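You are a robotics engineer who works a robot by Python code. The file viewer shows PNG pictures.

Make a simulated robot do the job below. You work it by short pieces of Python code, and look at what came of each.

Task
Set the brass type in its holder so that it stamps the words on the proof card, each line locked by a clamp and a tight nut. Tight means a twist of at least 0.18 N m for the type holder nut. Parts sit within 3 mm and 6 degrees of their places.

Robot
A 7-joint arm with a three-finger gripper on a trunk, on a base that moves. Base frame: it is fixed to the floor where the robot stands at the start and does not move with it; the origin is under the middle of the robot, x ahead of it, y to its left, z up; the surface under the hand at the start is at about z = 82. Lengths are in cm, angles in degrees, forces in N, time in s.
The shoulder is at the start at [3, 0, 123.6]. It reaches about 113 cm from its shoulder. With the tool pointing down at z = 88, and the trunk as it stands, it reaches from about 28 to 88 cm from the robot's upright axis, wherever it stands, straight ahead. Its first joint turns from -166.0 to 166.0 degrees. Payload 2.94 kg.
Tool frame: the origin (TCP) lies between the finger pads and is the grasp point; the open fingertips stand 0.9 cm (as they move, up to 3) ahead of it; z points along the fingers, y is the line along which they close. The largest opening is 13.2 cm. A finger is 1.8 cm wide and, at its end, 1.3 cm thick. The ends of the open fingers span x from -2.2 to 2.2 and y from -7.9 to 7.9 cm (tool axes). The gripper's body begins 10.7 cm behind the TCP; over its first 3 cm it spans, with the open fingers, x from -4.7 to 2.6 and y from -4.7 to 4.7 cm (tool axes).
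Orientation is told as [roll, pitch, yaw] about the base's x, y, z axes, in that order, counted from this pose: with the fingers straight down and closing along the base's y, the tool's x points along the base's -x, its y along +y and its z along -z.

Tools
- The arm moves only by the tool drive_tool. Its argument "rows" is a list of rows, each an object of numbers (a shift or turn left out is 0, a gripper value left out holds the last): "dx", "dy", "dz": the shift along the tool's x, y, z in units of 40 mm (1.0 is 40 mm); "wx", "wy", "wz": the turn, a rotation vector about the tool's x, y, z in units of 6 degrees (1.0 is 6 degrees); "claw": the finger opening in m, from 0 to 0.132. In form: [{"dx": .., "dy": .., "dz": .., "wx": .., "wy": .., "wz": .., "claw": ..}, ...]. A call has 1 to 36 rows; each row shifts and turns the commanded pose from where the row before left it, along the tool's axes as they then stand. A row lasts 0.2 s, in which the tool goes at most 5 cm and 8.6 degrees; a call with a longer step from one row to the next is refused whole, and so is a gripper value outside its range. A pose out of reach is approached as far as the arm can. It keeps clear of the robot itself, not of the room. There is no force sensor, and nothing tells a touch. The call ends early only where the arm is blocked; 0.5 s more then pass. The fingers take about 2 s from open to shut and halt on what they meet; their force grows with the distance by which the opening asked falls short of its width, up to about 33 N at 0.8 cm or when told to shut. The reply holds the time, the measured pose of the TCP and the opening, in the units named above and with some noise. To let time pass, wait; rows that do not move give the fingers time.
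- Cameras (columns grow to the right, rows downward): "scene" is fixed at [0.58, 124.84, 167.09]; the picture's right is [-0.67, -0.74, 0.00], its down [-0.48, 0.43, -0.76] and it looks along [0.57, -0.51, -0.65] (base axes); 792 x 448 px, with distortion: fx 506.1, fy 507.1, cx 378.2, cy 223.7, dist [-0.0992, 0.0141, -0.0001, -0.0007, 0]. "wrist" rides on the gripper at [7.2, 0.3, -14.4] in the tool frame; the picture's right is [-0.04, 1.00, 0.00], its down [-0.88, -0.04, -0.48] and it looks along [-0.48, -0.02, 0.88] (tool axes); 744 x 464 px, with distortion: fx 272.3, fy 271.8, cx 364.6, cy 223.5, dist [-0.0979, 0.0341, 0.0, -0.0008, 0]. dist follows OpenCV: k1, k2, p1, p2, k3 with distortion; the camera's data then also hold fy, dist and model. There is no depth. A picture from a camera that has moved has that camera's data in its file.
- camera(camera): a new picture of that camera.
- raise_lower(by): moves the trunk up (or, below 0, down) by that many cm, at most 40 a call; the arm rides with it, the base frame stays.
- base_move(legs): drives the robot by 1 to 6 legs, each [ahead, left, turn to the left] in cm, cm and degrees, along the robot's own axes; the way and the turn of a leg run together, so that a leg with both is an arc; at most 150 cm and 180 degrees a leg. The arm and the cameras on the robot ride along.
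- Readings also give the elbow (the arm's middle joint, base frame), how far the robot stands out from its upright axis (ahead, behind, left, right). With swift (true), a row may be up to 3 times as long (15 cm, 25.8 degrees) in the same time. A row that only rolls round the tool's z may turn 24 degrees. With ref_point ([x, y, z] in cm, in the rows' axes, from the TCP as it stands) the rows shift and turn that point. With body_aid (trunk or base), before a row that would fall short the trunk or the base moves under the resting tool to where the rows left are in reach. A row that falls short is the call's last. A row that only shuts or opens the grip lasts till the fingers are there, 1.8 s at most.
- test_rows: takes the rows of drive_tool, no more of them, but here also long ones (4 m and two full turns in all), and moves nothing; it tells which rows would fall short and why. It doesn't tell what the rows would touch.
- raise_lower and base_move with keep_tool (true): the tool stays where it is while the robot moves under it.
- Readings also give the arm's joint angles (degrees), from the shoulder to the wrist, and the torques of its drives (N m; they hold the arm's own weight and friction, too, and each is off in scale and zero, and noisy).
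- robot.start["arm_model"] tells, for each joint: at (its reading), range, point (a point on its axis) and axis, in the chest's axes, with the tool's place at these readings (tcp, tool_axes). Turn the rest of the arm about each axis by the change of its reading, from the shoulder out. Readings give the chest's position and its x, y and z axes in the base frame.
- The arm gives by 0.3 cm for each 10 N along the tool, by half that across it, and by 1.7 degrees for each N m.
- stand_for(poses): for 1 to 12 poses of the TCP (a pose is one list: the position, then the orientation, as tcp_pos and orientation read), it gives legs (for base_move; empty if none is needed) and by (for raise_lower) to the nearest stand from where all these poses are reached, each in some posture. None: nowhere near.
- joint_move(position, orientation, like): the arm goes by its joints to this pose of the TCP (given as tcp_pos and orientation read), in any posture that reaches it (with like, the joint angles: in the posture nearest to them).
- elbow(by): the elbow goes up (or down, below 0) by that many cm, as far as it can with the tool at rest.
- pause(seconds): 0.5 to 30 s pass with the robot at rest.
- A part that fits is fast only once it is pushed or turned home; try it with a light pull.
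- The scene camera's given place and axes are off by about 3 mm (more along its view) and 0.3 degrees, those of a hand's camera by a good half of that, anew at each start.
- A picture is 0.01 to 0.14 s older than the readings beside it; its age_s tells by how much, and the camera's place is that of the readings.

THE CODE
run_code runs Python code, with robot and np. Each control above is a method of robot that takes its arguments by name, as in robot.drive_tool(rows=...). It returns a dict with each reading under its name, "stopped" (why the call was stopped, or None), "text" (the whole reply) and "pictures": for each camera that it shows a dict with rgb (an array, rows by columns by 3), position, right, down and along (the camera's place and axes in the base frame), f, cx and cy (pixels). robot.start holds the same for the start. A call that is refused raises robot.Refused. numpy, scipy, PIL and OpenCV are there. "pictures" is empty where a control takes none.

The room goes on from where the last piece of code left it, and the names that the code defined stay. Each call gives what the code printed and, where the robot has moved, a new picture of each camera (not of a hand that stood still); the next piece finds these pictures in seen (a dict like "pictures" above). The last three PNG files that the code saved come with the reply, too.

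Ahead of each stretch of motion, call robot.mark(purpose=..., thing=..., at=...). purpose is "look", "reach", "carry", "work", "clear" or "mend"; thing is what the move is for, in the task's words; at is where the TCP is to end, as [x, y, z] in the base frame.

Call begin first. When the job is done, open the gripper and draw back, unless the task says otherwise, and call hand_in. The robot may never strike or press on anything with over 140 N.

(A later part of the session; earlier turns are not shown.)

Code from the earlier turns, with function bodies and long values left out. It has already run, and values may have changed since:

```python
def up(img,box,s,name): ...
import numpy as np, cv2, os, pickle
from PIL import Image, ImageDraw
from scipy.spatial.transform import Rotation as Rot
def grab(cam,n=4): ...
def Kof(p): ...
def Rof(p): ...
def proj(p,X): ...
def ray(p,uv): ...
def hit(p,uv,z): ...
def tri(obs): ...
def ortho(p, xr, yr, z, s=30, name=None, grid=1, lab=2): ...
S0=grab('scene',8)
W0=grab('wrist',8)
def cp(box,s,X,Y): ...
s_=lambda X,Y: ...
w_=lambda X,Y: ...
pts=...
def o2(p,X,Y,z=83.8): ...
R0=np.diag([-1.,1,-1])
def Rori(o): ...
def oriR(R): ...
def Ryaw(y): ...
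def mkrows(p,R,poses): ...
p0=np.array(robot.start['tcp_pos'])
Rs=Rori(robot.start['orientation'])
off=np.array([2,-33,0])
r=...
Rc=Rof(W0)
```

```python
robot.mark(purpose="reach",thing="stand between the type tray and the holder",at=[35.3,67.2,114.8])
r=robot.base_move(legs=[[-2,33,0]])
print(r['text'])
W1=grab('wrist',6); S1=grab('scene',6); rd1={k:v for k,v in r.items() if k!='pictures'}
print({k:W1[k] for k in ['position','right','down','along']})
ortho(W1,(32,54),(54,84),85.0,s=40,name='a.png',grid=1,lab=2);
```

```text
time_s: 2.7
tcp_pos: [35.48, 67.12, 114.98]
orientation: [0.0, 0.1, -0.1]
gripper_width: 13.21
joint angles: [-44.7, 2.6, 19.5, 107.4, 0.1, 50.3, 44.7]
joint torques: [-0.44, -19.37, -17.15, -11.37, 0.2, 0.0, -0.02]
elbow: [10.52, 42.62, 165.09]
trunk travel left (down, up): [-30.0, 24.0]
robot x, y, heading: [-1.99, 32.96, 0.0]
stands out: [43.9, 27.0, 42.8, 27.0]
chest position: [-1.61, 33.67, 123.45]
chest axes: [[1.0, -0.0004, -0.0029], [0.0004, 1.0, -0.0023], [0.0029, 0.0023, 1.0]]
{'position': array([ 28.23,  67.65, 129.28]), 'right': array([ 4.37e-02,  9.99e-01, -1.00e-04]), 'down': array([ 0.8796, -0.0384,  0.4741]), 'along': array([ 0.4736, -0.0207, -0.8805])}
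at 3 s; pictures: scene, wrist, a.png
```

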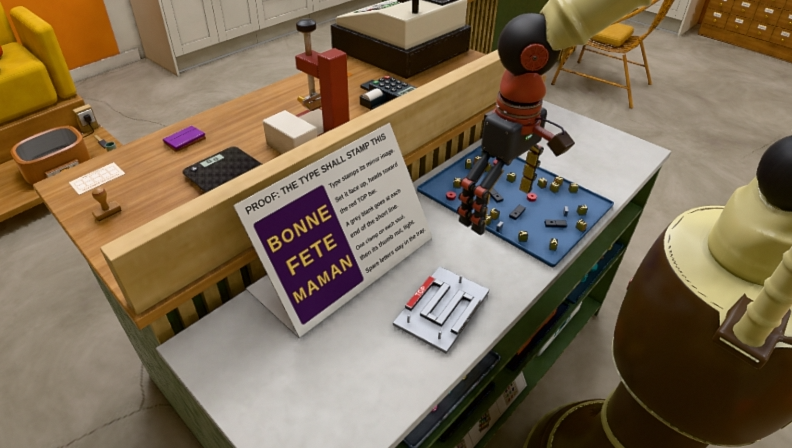

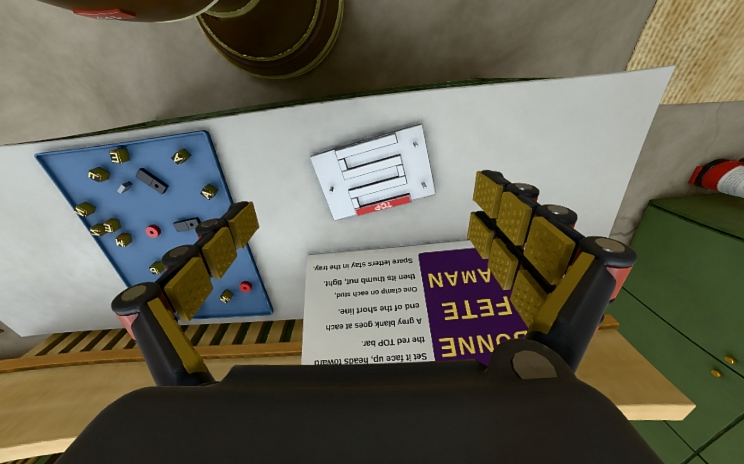

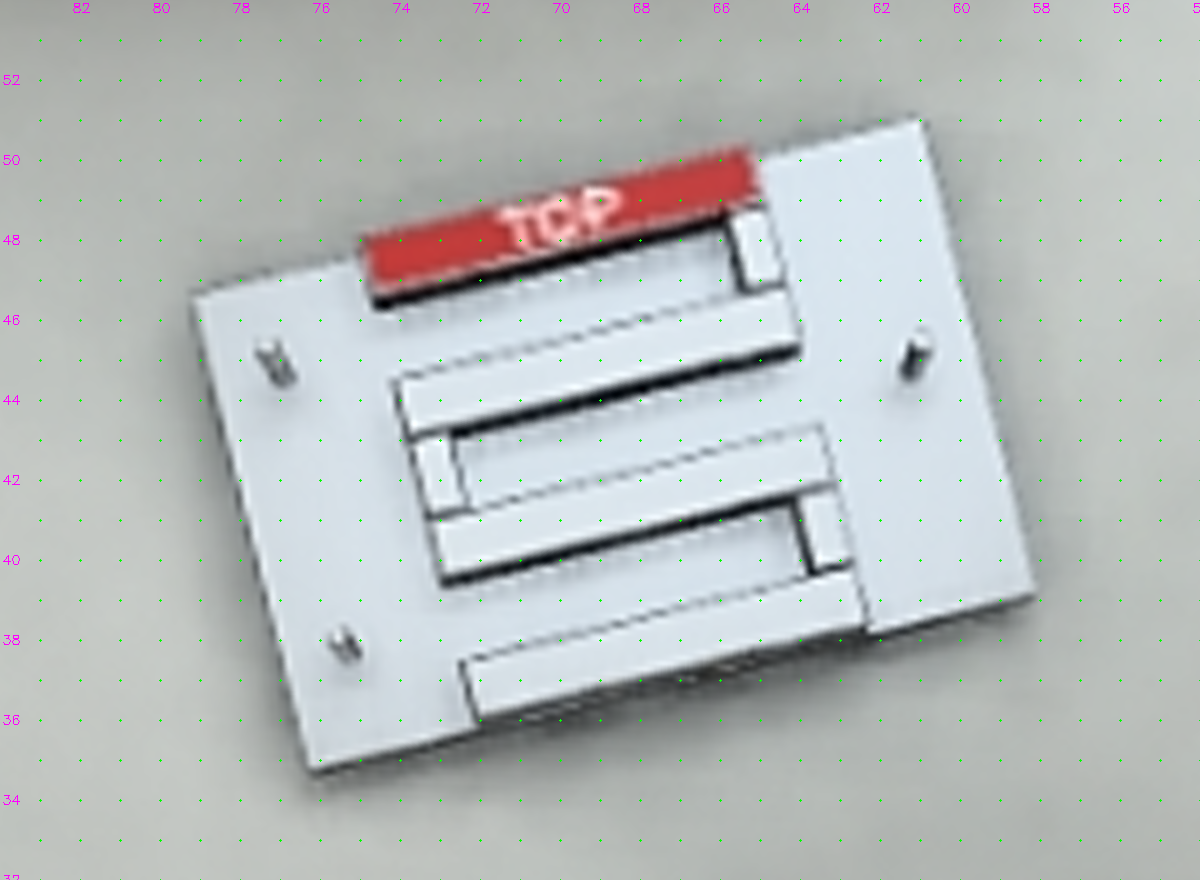

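```python
def o3(p,X,Y): return proj(p,np.array([54-Y/40,84-X/40,85.0]))
pts3={'TL':(192,295),'BL':(311,771),'BR':(1036,592),'red left low':(375,297),'red left up':(362,237),'stud1 base':(285,380),'stud3 base':(350,653)}
for k,v in pts3.items():
    X,r=tri([(W1,o3(W1,*v)),(W0,w_(*pts[k][1]))]); print(k,X.round(2),r)
up(W1['rgb'],(25,120,285,325),5,'a.png')
up(W1['rgb'][::-1,::-1].copy(),(190,90,450,230),5,'b.png')
up(S1['rgb'],(440,30,600,250),5,'c.png')
```

```text
TL [47.13 79.57 83.54] [array([-0.04, -0.52]), array([0.01, 0.52])]
BL [34.91 76.51 83.52] [array([-0.01, -0.19]), array([-0.04,  0.19])]
BR [39.57 57.68 83.06] [array([-0.09, -0.62]), array([-0.  ,  0.63])]
red left low [46.83 74.73 84.29] [array([-0.02, -0.19]), array([0.01, 0.19])]
red left up [48.1  75.01 84.46] [array([-0.1 , -1.09]), array([0.06, 1.07])]
stud1 base [45.12 77.22 83.33] [array([0.  , 0.02]), array([ 0.  , -0.02])]
stud3 base [37.99 75.54 83.29] [array([-0.02, -0.32]), array([-0.04,  0.33])]
at 3 s; pictures: a.png, b.png, c.png
```

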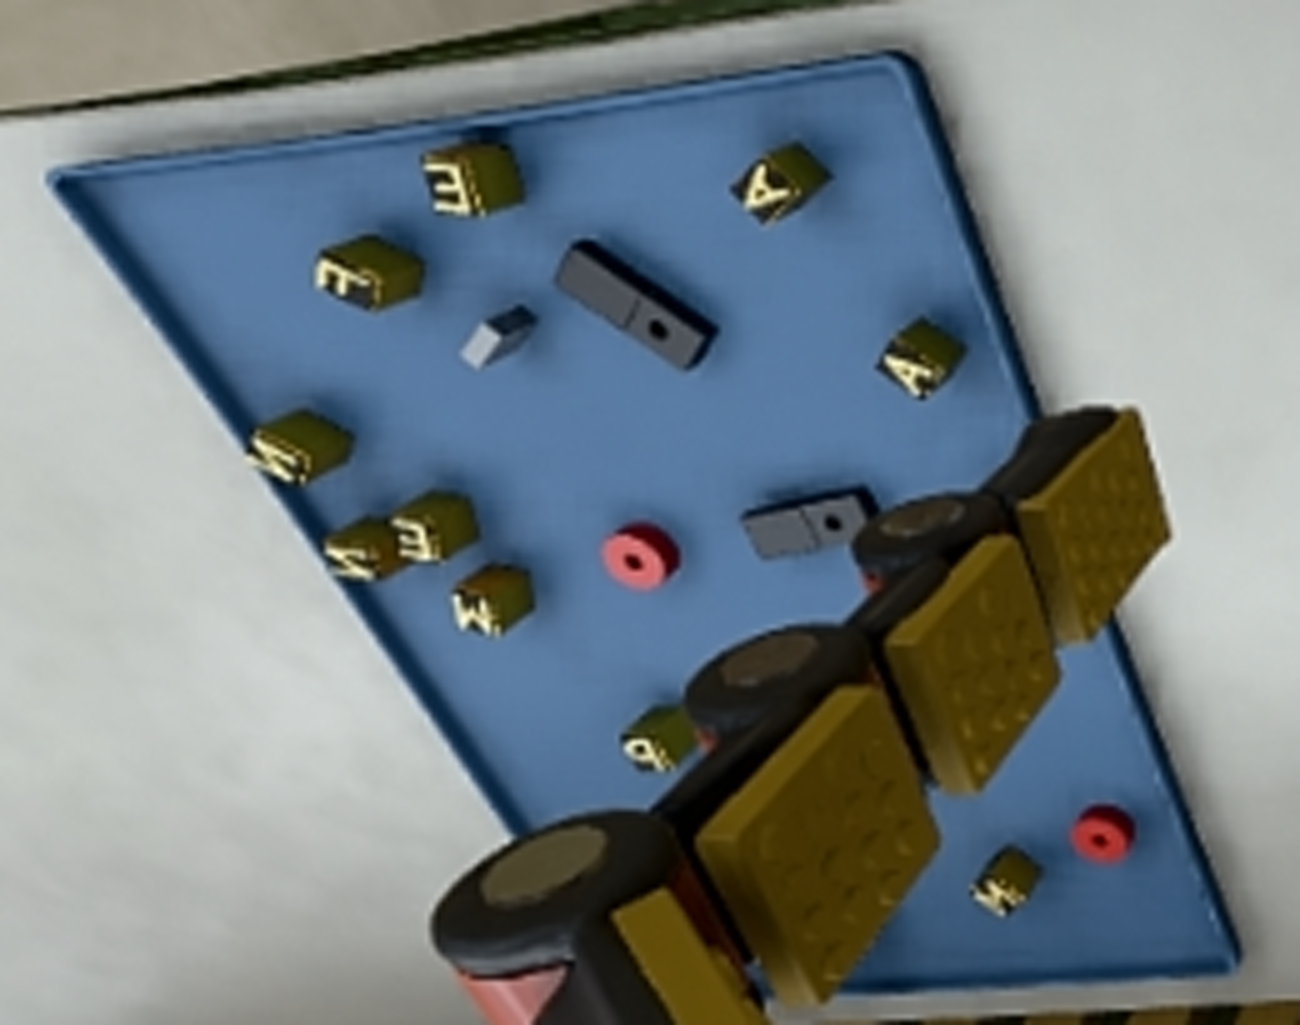

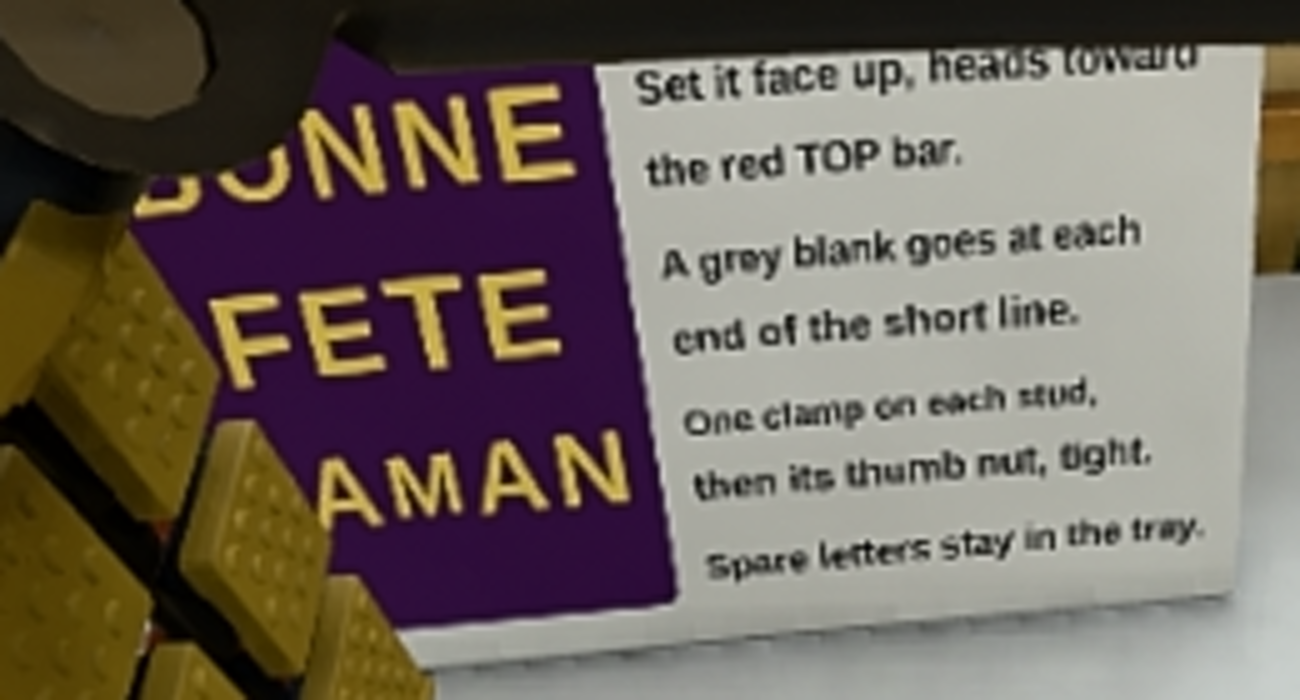

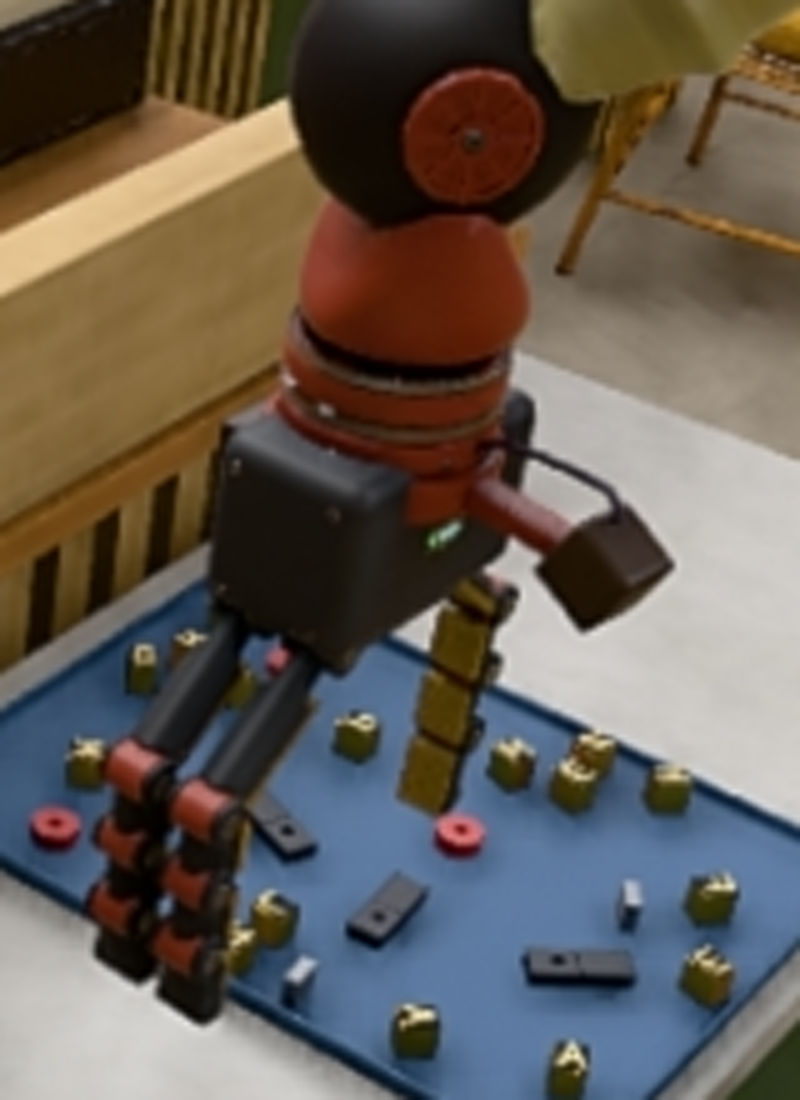

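```python
def w1(X,Y): return cp((25,120),5,X,Y)
for k,(a,b) in {'nut1':((1099,840),(173,345)),'nut2':((633,562),(620,767)),'c1':((833,523),(360,805)),'c2':((658,329),(473,1038)),'blank2':((486,346),(660,1034)),'E':((446,187),(604,1205)),'A':((765,188),(280,1178))}.items():
    X,r=tri([(W1,w1(*a)),(W0,o2(W0,*b))]); print(k,X.round(2),r)
for q in [W0,W1]:
    print(Rof(q).round(4))
```

```text
nut1 [68.06 38.86 83.41] [array([-0. , -0.2]), array([0.02, 0.21])]
nut2 [52.96 22.71 83.27] [array([-0.05, -0.39]), array([0.04, 0.43])]
c1 [51.55 32.12 83.31] [array([-0.04, -0.3 ]), array([0.03, 0.32])]
c2 [43.13 28.03 83.27] [array([-0.07, -0.27]), array([0.04, 0.3 ])]
blank2 [43.15 21.45 83.89] [array([-0.16, -0.54]), array([0.09, 0.6 ])]
E [36.98 23.67 84.75] [array([-0.38, -0.93]), array([0.18, 1.03])]
A [37.91 35.   84.38] [array([-0.14, -0.48]), array([0.05, 0.52])]
[[ 0.0443  0.999  -0.0015]
 [ 0.8795 -0.0383  0.4744]
 [ 0.4739 -0.0223 -0.8803]]
[[ 4.370e-02  9.990e-01 -1.000e-04]
 [ 8.796e-01 -3.840e-02  4.741e-01]
 [ 4.736e-01 -2.080e-02 -8.805e-01]]
at 3 s; pictures: none, as the robot has not moved
```

```python
LOG=[]; VIEWS={'W0':W0,'W1':W1}; SV={'S0':S0,'S1':S1}
def logit(rd,p):
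    Rt=Rori(rd['orientation']); LOG.append(dict(rd={k:v for k,v in rd.items() if k not in('pictures','arm_model')},cam={k:p[k] for k in ['position','right','down','along']},t=Rt.T@(p['position']-np.array(rd['tcp_pos'])),R=Rof(p)@Rt))
logit(robot.start,W0); logit(rd1,W1)
def mount():
    t=np.mean([l['t'] for l in LOG],0); R=Rot.from_matrix([l['R'] for l in LOG]).mean().as_matrix(); return t,R
def toolpose(p):
    t,Rm=mount(); Rt=Rof(p).T@Rm
    return p['position']-Rt@t,Rt
CUR=W1; CLAW=13.2
def smooth(u): u=np.clip(u,0,1); return u*u*(3-2*u)
def resample(f,vmax=4.3,wmax=8.0,nmin=3,ramp=2.0):
    # f(u)->(p,R); even steps in the limiting measure with eased ends
    us=np.linspace(0,1,401); Q=[f(u) for u in us]
    d=[max(np.linalg.norm(b[0]-a[0])/vmax,np.degrees(Rot.from_matrix(a[1].T@b[1]).magnitude())/wmax)+1e-9 for a,b in zip(Q,Q[1:])]
    s=np.r_[0,np.cumsum(d)]; L=s[-1]
    n=nmin
    while True:
        k=np.arange(n)+.5; v=np.minimum(1,np.minimum(k,n-k)/ramp)
        if v.sum()>=L: break
        n+=1
    ss=np.cumsum(v)/v.sum()*L
    return [f(u) for u in np.interp(ss,s,us)]
def yawof(R): return oriR(R)[2]
def path(p,R,p2,R2,zt=None,up0=0.0,dn=0.0,dyaw=None):
    # straight-ish path; rises up0 first and ends with dn straight down (corners rounded); optional cruise height zt
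    p=np.array(p,float);p2=np.array(p2,float)
    if dyaw is None: dyaw=(yawof(R2)-yawof(R)+180)%360-180
    Rz=lambda a: Rot.from_euler('z',a,degrees=True).as_matrix()
    rest=Rot.from_matrix((Rz(dyaw)@R).T@R2).as_rotvec()
    a=p+[0,0,up0]; b=p2+[0,0,dn]
    if up0==0 and dn==0 and zt is None:
        return lambda u:(p+(p2-p)*u,Rz(dyaw*u)@R@Rot.from_rotvec(rest*u).as_matrix())
    if zt is None: zt=max(a[2],b[2])
    c1=np.array([a[0],a[1],zt]) if up0>0 else a+(b-a)/3
    c2=np.array([b[0],b[1],zt]) if dn>0 else b+(a-b)/3
    u0=.1 if up0>0 else 0; u1=.9 if dn>0 else 1
    def f(u):
        if u<u0: return p+(a-p)*u/u0,R
        if u>u1: return b+(p2-b)*(u-u1)/(1-u1),R2
        t=(u-u0)/(u1-u0)
        q=(1-t)**3*a+3*t*(1-t)**2*c1+3*t*t*(1-t)*c2+t**3*b
        h=smooth(t)
        return q,Rz(dyaw*h)@R@Rot.from_rotvec(rest*h).as_matrix()
    return f
def drive(rows,name=None,n=3,**kw):
    global CUR,RD,CURS
    r=robot.drive_tool(rows=rows,**kw); RD=r
    CUR=grab('wrist',n); logit(r,CUR); CUR['w']=r['gripper_width']
    if name: VIEWS[name]=CUR
    p,R=toolpose(CUR)
    print(name,'t',r['time_s'],'stop',r['stopped'],'tcp',p.round(2),oriR(R).round(2),'w',r['gripper_width'],'q',r['joint angles'],'tq',r['joint torques'])
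    return r
def go(p2,yaw,claw=None,name=None,zt=None,up0=0,dn=0,dyaw=None,vmax=4.3,wmax=8.0,clawat=0,nmin=3,pre=[],post=[],R2=None,test=True):
    p,R=toolpose(CUR)
    if R2 is None: R2=Ryaw(yaw)
    Q=resample(path(p,R,p2,R2,zt,up0,dn,dyaw),vmax,wmax,nmin)
    Q=[(a,b,claw if (claw is not None and i>=clawat) else None) for i,(a,b) in enumerate(Q)]
    rows=pre+mkrows(p,R,Q)+post
    if test:
        t=robot.test_rows(rows=rows)['text']
        if 'every row is in reach' not in t: print(t); raise Exception('reach')
    return drive(rows,name)
robot.mark(purpose="reach",thing="grey blank",at=[46,40,99])
r=go([46,40,99],3,claw=3.2,name='W2')
print(r['text'], r['pictures'].keys())
S2=grab('scene',6); SV['S2']=S2
uv=proj(S2,toolpose(CUR)[0]); print(uv)
up(S2['rgb'],(int(uv[0])-60,int(uv[1])-90,int(uv[0])+60,int(uv[1])+40),8,'a.png')
up(CUR['rgb'],(220,80,520,380),4,'b.png')
```

```text
W2 t 5.8 stop None tcp [45.82 40.07 99.02] [-0.27 -0.11  2.89] w 3.21 q [-8.8, 9.2, 30.7, 111.1, -0.4, 28.7, 6.2] tq [0.17, -21.23, -16.51, -7.62, 0.14, 0.05, 0.04]
time_s: 5.8
tcp_pos: [45.91, 40.19, 98.88]
orientation: [-0.2, -0.1, 2.9]
gripper_width: 3.21
joint angles: [-8.8, 9.2, 30.7, 111.1, -0.4, 28.7, 6.2]
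joint torques: [0.17, -21.23, -16.51, -7.62, 0.14, 0.05, 0.04]
elbow: [21.81, 36.67, 160.38]
joints allow a turn about the tool's z of: [160.0, -170.0]
trunk travel left (down, up): [-30.0, 24.0]
robot x, y, heading: [-1.98, 32.93, 0.0]
stands out: [53.5, 27.0, 31.1, 27.0]
chest position: [-1.46, 33.47, 123.41]
chest axes: [[1.0, -0.0005, -0.0038], [0.0005, 1.0, -0.0015], [0.0038, 0.0015, 1.0]] dict_keys([])
[524.46296339 192.0971065 ]
at 6 s; pictures: scene, wrist, a.png, b.png
```

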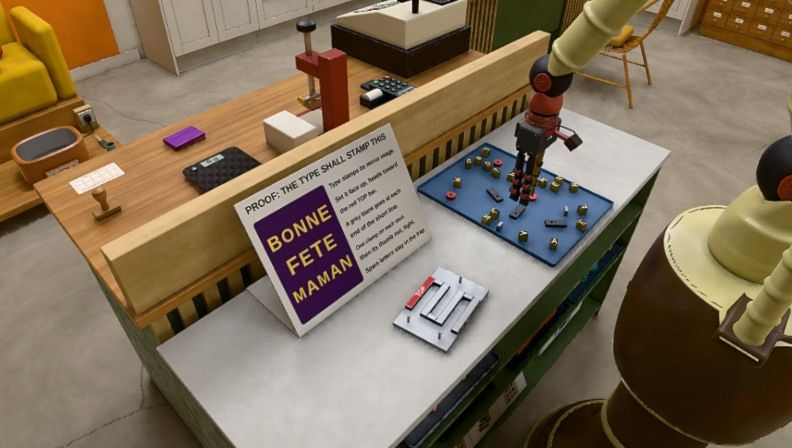

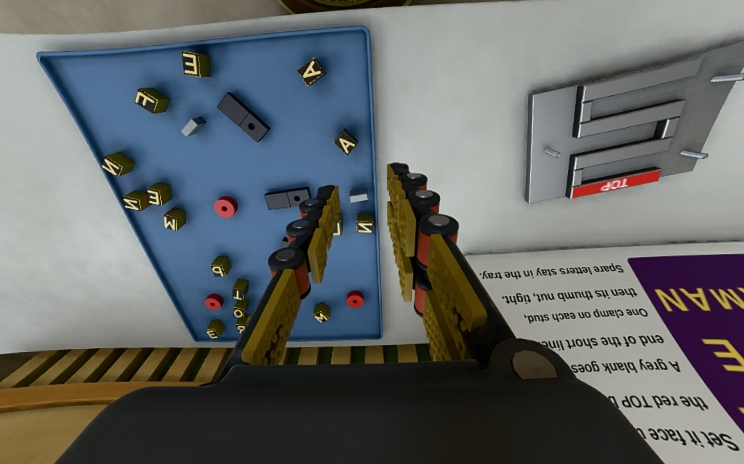

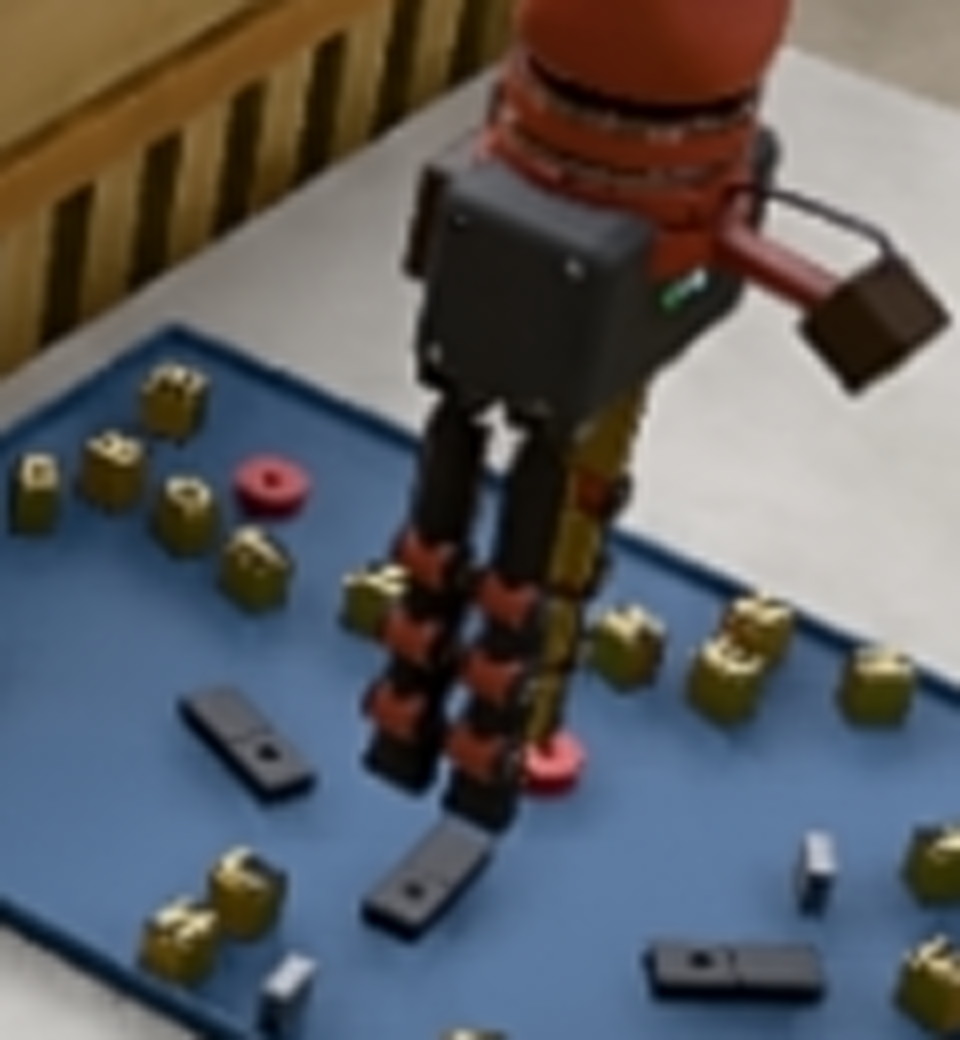

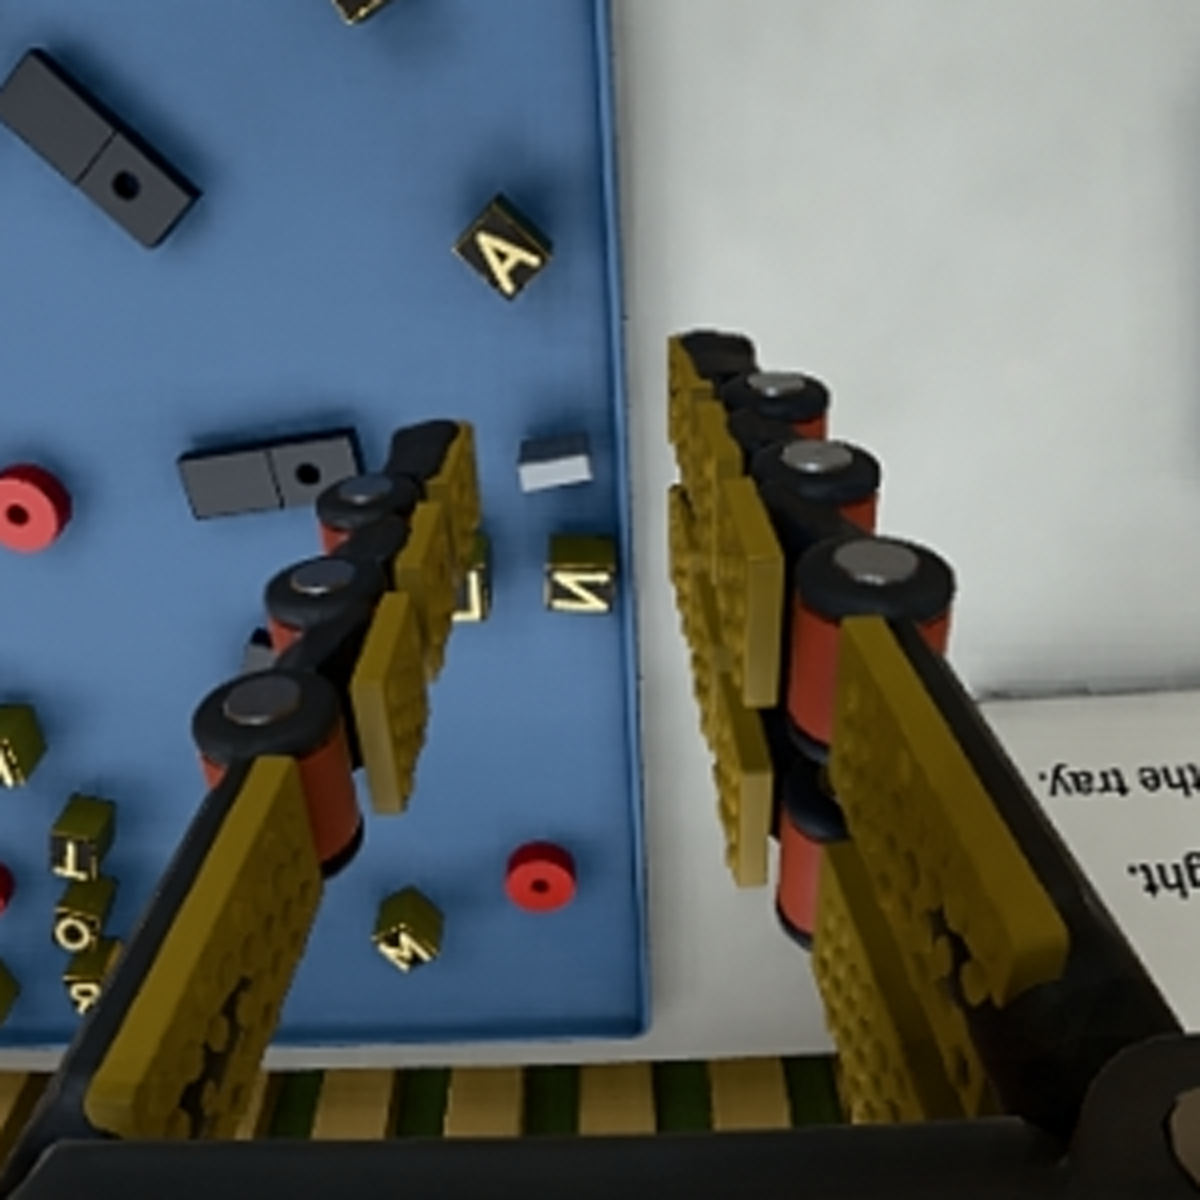

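```python
W2=VIEWS['W2']
def toolcam(p=None):
    t,Rm=mount(); q=dict(p if p is not None else CUR); q.update(position=t,right=Rm[0],down=Rm[1],along=Rm[2]); return q
print(mount()); print([l['t'].round(2) for l in LOG])
def hitax(p,uv,ax,v):
    d=ray(p,uv); t=(v-p['position'][ax])/d[:,ax]; return p['position']+d*t[:,None]
tc=toolcam()
b_=lambda X,Y: cp((220,80),4,X,Y)
for nm,uv,x in [('near tip in',(668,338),2.2),('near pad out',(683,337),2.2),('near back',(755,345),2.2),('single tip',(472,424),.9),('single back',(392,432),.9),('single far',(481,525),-.9),('far tip',(670,487),-.4),('near p3 top',(747,563),2.2),('near p3 top far',(747,705),.4),('far p3 top',(740,770),-.4),('far p3 top far',(738,885),-2.2),('single p3 top',(383,670),.9),('single p3 far',(405,810),-.9)]:
    print(nm,hitax(tc,b_(*uv),0,x).round(2),hitax(tc,b_(*uv),1,1.6*np.sign(uv[0]-570)).round(2))
up(W2['rgb'],(295,150,445,300),8,'a.png')
up(W2['rgb'],(515,30,744,220),6,'b.png')
up(W2['rgb'],(90,30,380,240),5,'c.png')
```

```text
(array([  7.27203348,   0.42201577, -14.37989362]), array([[-4.31482942e-02,  9.99068588e-01,  4.24950628e-04],
       [-8.78721855e-01, -3.77483001e-02, -4.75839225e-01],
       [-4.75379982e-01, -2.09050642e-02,  8.79532178e-01]]))
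[array([  7.18,   0.42, -14.34]), array([  7.28,   0.52, -14.29]), array([  7.37,   0.32, -14.51])]
near tip in [[2.2  1.64 3.08]] [[2.37 1.6  2.5 ]]
near pad out [[2.2  1.89 3.1 ]] [[ 3.2   1.6  -0.34]]
near back [[2.2  2.99 2.51]] [[ 4.94  1.6  -6.62]]
single tip [[ 0.9  -1.68  2.93]] [[ 1.14 -1.6   2.28]]
single back [[ 0.9  -3.    2.71]] [[ 3.51 -1.6  -4.29]]
single far [[-0.9  -1.66  2.73]] [[-0.65 -1.6   2.2 ]]
far tip [[-0.4   1.65  2.92]] [[-0.12  1.6   2.28]]
near p3 top [[ 2.2   1.85 -4.87]] [[ 3.1   1.6  -6.55]]
near p3 top far [[ 0.4   1.93 -4.75]] [[ 1.89  1.6  -6.84]]
far p3 top [[-0.4   1.86 -4.86]] [[ 0.99  1.6  -6.59]]
far p3 top far [[-2.2  1.9 -4.8]] [[-0.26  1.6  -6.76]]
single p3 top [[ 0.9  -1.98 -4.57]] [[ 1.92 -1.6  -6.13]]
single p3 far [[-0.9  -1.94 -4.76]] [[ 0.28 -1.6  -6.14]]
at 6 s; pictures: a.png, b.png, c.png
```

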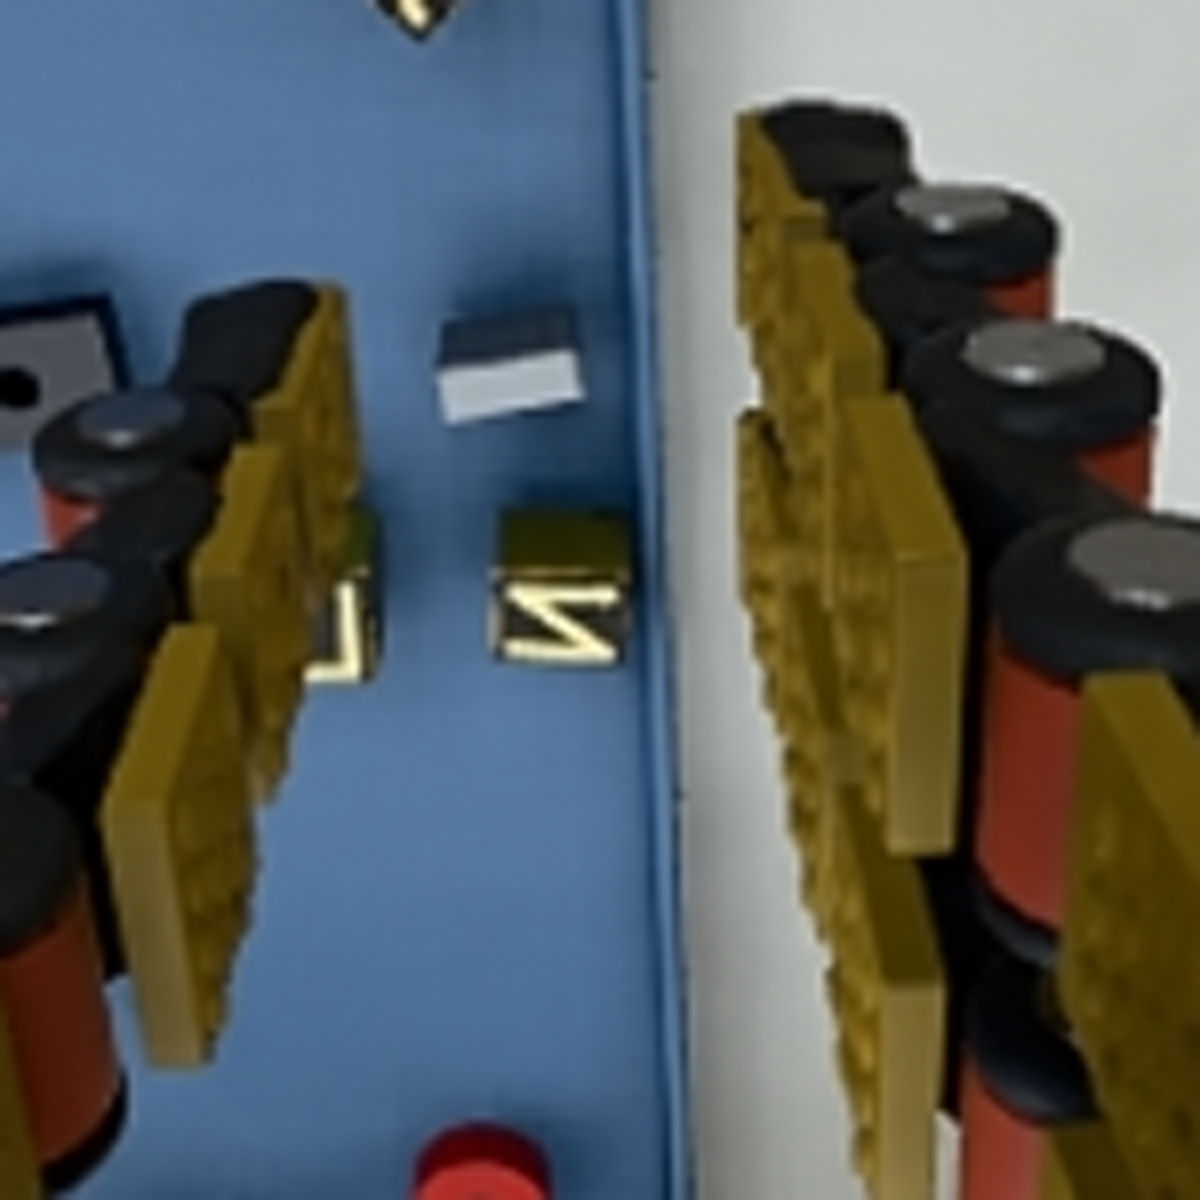

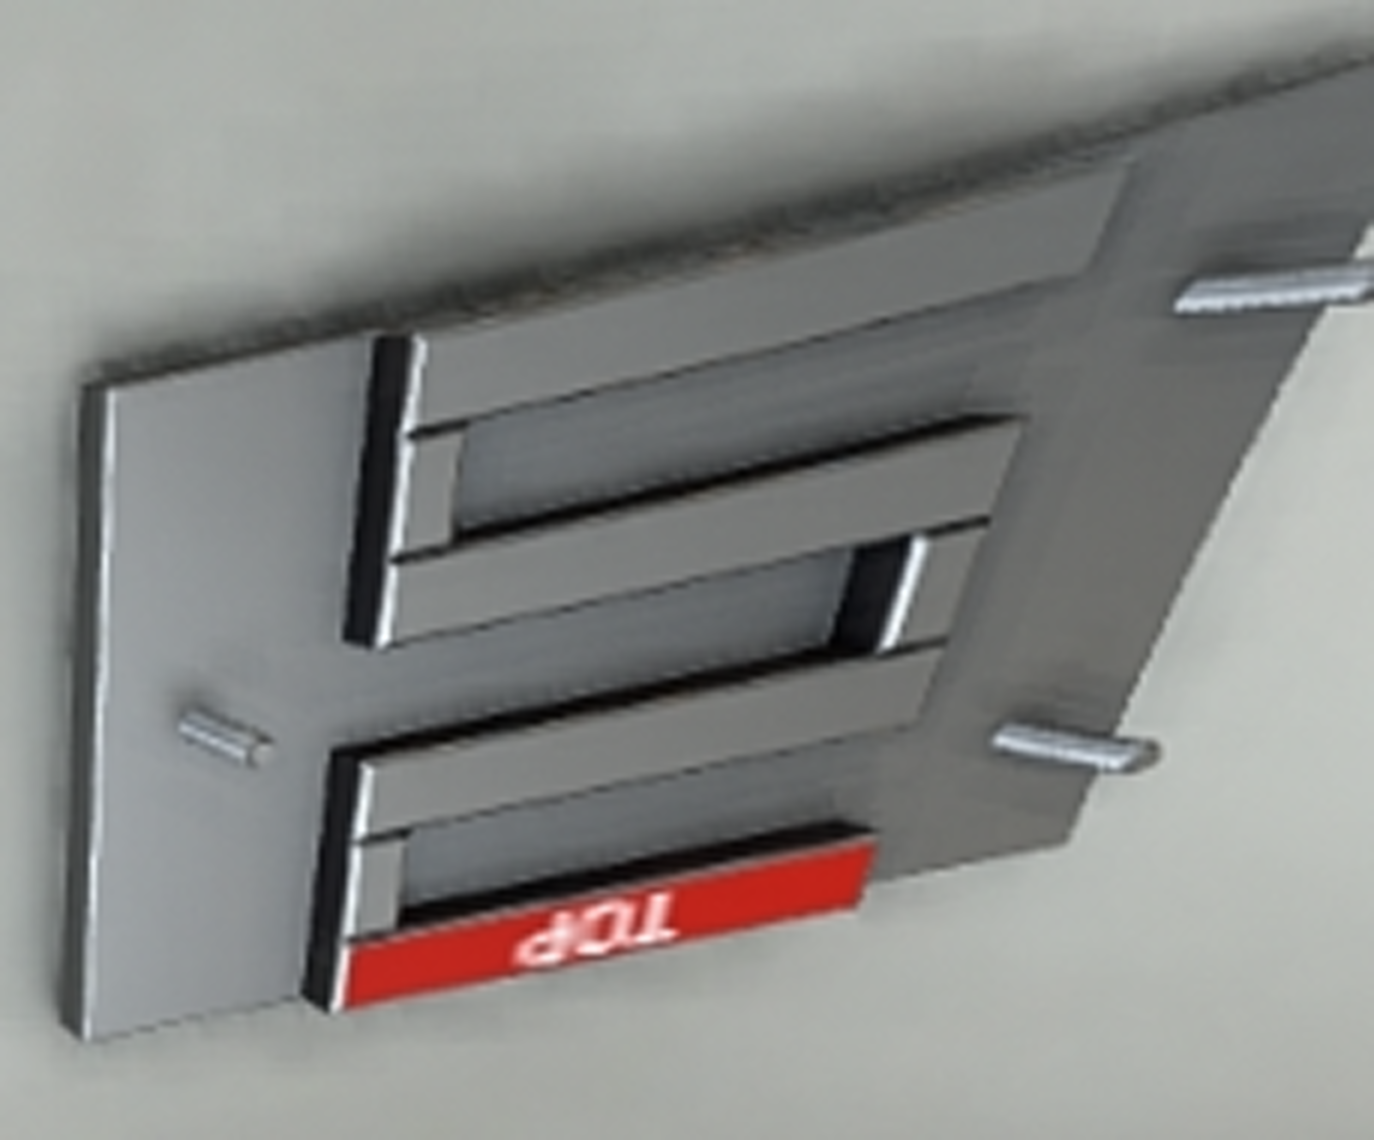

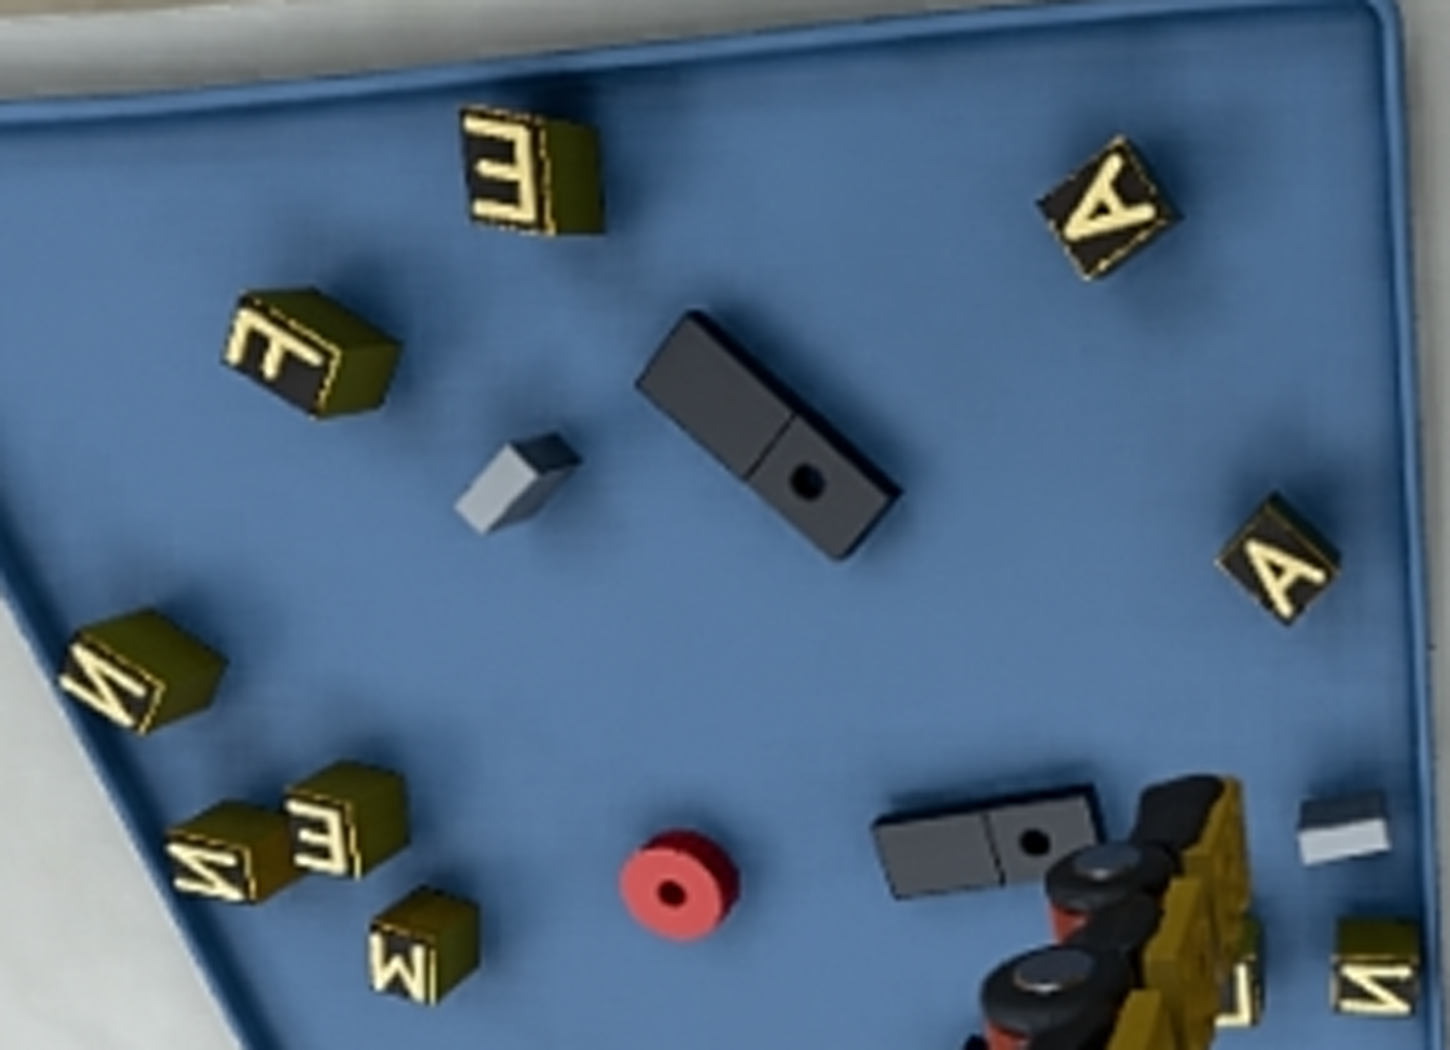

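```python
from scipy.optimize import least_squares
from scipy.ndimage import map_coordinates, gaussian_filter
def Rz(a): a=np.radians(a); return np.array([[np.cos(a),-np.sin(a),0],[np.sin(a),np.cos(a),0],[0,0,1]])
def corr(p,e):
    # e: shift (cm) and turn (deg) of the camera in its own axes
    R=Rof(p); q=dict(p); q['position']=p['position']+R.T@np.array(e[:3])
    R2=Rot.from_rotvec(np.radians(e[3:6])).as_matrix().T@R
    q['right'],q['down'],q['along']=R2; return q
# point bundle adjustment first
c_=lambda X,Y: cp((90,30),5,X,Y); h_=lambda X,Y: cp((515,30),6,X,Y); a_=lambda X,Y: cp((295,150),8,X,Y)
def darkdot(p,uv,r=3):
    g=p['rgb'].astype(float).sum(2); u,v=uv
    for it in range(4):
        yy,xx=np.mgrid[int(round(v))-r-1:int(round(v))+r+2,int(round(u))-r-1:int(round(u))+r+2]
        z=g[yy,xx]; d=np.hypot(xx-u,yy-v); ring=np.median(z[(d>r-.7)&(d<r+.7)])
        w=np.clip(ring*.9-z,0,None)*(d<r); u,v=(w*xx).sum()/w.sum(),(w*yy).sum()/w.sum()
    return np.array([u,v])
PT={'nut1':(68.06,38.86,83.41),'nut2':(52.96,22.71,83.27),'nut3':(69.2,16.7,83.4),'c1':(51.55,32.12,83.31),'c2':(43.13,28.03,83.27),'c3':(59.3,29.9,83.3)}
vis={'W0':list(PT),'W1':['nut1','nut2','c1','c2'],'W2':['nut1','nut2','nut3','c1','c2']}
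OB=[]
for vn in vis:
    for k in vis[vn]:
        u0=proj(VIEWS[vn],np.array(PT[k])); u=darkdot(VIEWS[vn],u0,4 if vn=='W2' and k[0]=='c' else 3); OB.append((vn,k,u)); print(vn,k,(u-u0).round(2))
for k in PT:
    o=[(VIEWS[v],u) for v,kk,u in OB if kk==k]
    if len(o)>1: X,r=tri(o); print(k,X.round(2),r)
for k,(a,b,c) in {'BR':((152,345),(1036,592),(108,388)),'TL':((1012,665),(192,295),(1069,842)),'red left low':((842,672),(375,297),(876,840)),'stud1 top':((1008,603),(268,350),(1145,755)),'stud1 base':((940,585),(285,380),(1002,738))}.items():
    X,r=tri([(W0,w_(*a)),(W1,o3(W1,*b)),(W2,h_(*c))]); print(k,X.round(2),r)
```

```text
W0 nut1 [ 0.01 -0.16]
W0 nut2 [ 0.08 -0.48]
W0 nut3 [-0.23  0.14]
W0 c1 [-0.15 -0.54]
W0 c2 [-0.1  -0.57]
W0 c3 [-0.13 -0.5 ]
W1 nut1 [0.05 0.3 ]
W1 nut2 [0.13 0.4 ]
W1 c1 [-0.03  0.24]
W1 c2 [0.05 0.43]
W2 nut1 [-0.72  0.09]
W2 nut2 [-1.77 -0.58]
W2 nut3 [-1.31  0.87]
W2 c1 [-1.69 -0.74]
W2 c2 [-2.28 -1.17]
nut1 [68.13 38.82 83.36] [array([-0.23,  0.26]), array([-0.07, -0.22]), array([ 0.46, -0.01])]
nut2 [52.9  22.68 83.33] [array([-0.32,  0.35]), array([-0.55, -0.5 ]), array([1.26, 0.36])]
nut3 [68.81 16.85 83.93] [array([0.04, 0.11]), array([-0.05, -0.16])]
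c1 [51.52 32.03 83.26] [array([-0.36,  0.31]), array([-0.32, -0.47]), array([0.98, 0.36])]
c2 [43.07 27.97 83.33] [array([-0.32,  0.34]), array([-0.69, -0.61]), array([1.44, 0.69])]
BR [39.5  57.66 83.1 ] [array([0.06, 0.27]), array([-0.29, -0.95]), array([0.03, 1.22])]
TL [47.14 79.6  83.41] [array([-0.36,  0.37]), array([-0.  , -0.71]), array([0.6 , 0.51])]
red left low [46.83 74.74 84.26] [array([-0.07,  0.14]), array([-0.01, -0.25]), array([0.11, 0.16])]
stud1 top [44.99 77.19 85.33] [array([0.37, 0.39]), array([-0.15, -0.7 ]), array([-0.69,  0.51])]
stud1 base [45.12 77.24 83.25] [array([-0.24, -0.14]), array([ 0.01, -0.13]), array([0.38, 0.42])]
at 6 s; pictures: none, as the robot has not moved
```

```python
def boxverts(c,yaw,sx,sy,z0,z1):
    v=np.array([[a*sx/2,b*sy/2,0] for a,b in [(-1,-1),(1,-1),(1,1),(-1,1)]])@Rz(yaw).T+[c[0],c[1],0]
    return np.vstack([v+[0,0,z0],v+[0,0,z1]])
FAC=[(0,1,5,4),(1,2,6,5),(2,3,7,6),(3,0,4,7),(4,5,6,7),(3,2,1,0)]
EDG=[(0,1,0,5),(1,2,1,5),(2,3,2,5),(3,0,3,5),(4,5,0,4),(5,6,1,4),(6,7,2,4),(7,4,3,4),(0,4,3,0),(1,5,0,1),(2,6,1,2),(3,7,2,3)]
def facevis(V,c):
    return [np.cross(V[f[1]]-V[f[0]],V[f[2]]-V[f[1]])@(c-V[f[0]])>0 for f in FAC]
def occl(V,c,X,eps=.03):
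    # are points X hidden from c by box V
    A=np.array([V[1]-V[0],V[3]-V[0],V[4]-V[0]]); L=np.linalg.norm(A,axis=1); A=A/L[:,None]
    o=(c-V[0])@A.T; d=(X-c)@A.T
    with np.errstate(all='ignore'):
        t0=(eps-o)/d; t1=(L-eps-o)/d
    lo=np.minimum(t0,t1).max(1); hi=np.maximum(t0,t1).min(1)
    return (lo<hi)&(lo<1)&(hi>0)
def fingerboxes(p):
    w=p.get('w',13.2); tp,Rt=toolpose(p); out=[]
    for x0,x1,s in [(-.95,.95,-1),(.35,2.25,1),(-2.25,-.35,1)]:
        y0,y1=sorted([s*(w/2-.03),s*(w/2+1.75)])
        out.append(boxverts(((x0+x1)/2,(y0+y1)/2),0,x1-x0,y1-y0,-11,3.05 if w<6 else 1.2)@Rt.T+tp)
    return out
def draw(p,boxes,box,s,name=None,circles=[],col=(0,255,0),hide=True,pts=[],rot=False):
    x0,y0,x1,y1=[int(v) for v in box]; x0=max(x0,0);y0=max(y0,0)
    im=cv2.resize(p['rgb'][y0:y1,x0:x1],None,fx=s,fy=s,interpolation=cv2.INTER_CUBIC)
    T=lambda uv:((uv-[x0,y0]+.5)*s-.5)
    for V in boxes:
        fv=facevis(V,p['position'])
        for a,b,f,g in EDG:
            if not(fv[f] or fv[g]): continue
            n=max(3,int(np.linalg.norm(V[a]-V[b])/.15)); X=V[a]+np.linspace(0,1,n)[:,None]*(V[b]-V[a])
            ok=np.ones(n,bool)
            if hide:
                for U in boxes:
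                    if U is not V: ok&=~occl(U,p['position'],X)
            for q in T(proj(p,X[ok])): cv2.circle(im,(int(q[0]+.5),int(q[1]+.5)),1,col,-1)
    for X in circles:
        for q in T(proj(p,X)): cv2.circle(im,(int(q[0]+.5),int(q[1]+.5)),1,(255,0,255),-1)
    for q in pts: q=T(np.array(q)); cv2.circle(im,(int(q[0]+.5),int(q[1]+.5)),1,(255,0,0),-1)
    if name: Image.fromarray(im).save(name)
    return im
def circ(c,r,z,n=16): a=np.arange(n)*2*np.pi/n; return np.c_[c[0]+r*np.cos(a),c[1]+r*np.sin(a),np.full(n,z)]
def oxy(X,Y,z=84.6): return hit(W0,o2(W0,X,Y),z)[0,:2]
# glyph centres in the top view, head direction in degrees
ob={'E1':((604,1205),172),'A1':((280,1178),55),'F':((763,1108),-125),'A2':((186,978),135),'N1':((957,912),-132),'E2':((851,805),172),'M1':((828,703),-20),'N3':((130,697),92),'L':((233,684),180),'P':((703,492),185),'T':((653,370),0),'O':((674,266),-20),'R':((681,160),180),'B':((590,134),140),'E3':((830,118),-160),'M2':((315,252),-50)}
OBJ={k:[*oxy(*v[0]),v[1]] for k,v in ob.items()}
OBJ['N2']=[*hit(W2,c_(207,866),84.6)[0,:2],90]
OBJ['b1']=[*oxy(151,807,84),98]; OBJ['b2']=[*oxy(660,1034,84),-52]
OBJ['c1']=[*oxy(392,803,83.2),-82];OBJ['c2']=[*oxy(495,1064,83.2),-136];OBJ['c3']=[*oxy(433,557,83.2),-20]
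G=dict(zt=82.3,lh=1.85,lw=1.6,lz=2.2,bw=.8,bz=1.7,cl=5.2,cw=1.85,cz=.8)
def objbox(k,o,G=G,z0=None):
    z0=G['zt'] if z0 is None else z0
    if k[0]=='b': return boxverts(o,o[2],G['lh'],G['bw'],z0,z0+G['bz'])
    if k[0]=='c': return boxverts(o,o[2],G['cl'],G['cw'],z0,z0+G['cz'])
    return boxverts(o,o[2],G['lh'],G['lw'],z0,z0+G['lz'])
W0['w']=W1['w']=13.2
bx=[objbox(k,o) for k,o in OBJ.items()]
draw(W2,bx,(90,30,390,345),4,'a.png'); draw(W0,bx,(220,110,420,320),6,'b.png')
print({k:np.round(v,1).tolist() for k,v in OBJ.items()})
```

```text
{'E1': [36.8, 23.6, 172.0], 'A1': [37.8, 35.0, 55.0], 'F': [40.2, 18.0, -125.0], 'A2': [44.8, 38.3, 135.0], 'N1': [47.1, 11.2, -132.0], 'E2': [50.9, 15.0, 172.0], 'M1': [54.5, 15.8, -20.0], 'N3': [54.7, 40.3, 92.0], 'L': [55.1, 36.6, 180.0], 'P': [61.9, 20.2, 185.0], 'T': [66.1, 21.9, 0.0], 'O': [69.8, 21.2, -20.0], 'R': [73.5, 20.9, 180.0], 'B': [74.4, 24.1, 140.0], 'E3': [75.0, 15.7, -160.0], 'M2': [70.3, 33.8, -50.0], 'N2': [51.6, 11.5, 90.0], 'b1': [51.1, 39.6, 98.0], 'b2': [43.0, 21.5, -52.0], 'c1': [51.6, 31.0, -82.0], 'c2': [42.2, 27.2, -136.0], 'c3': [60.5, 29.5, -20.0]}
at 6 s; pictures: a.png, b.png
```

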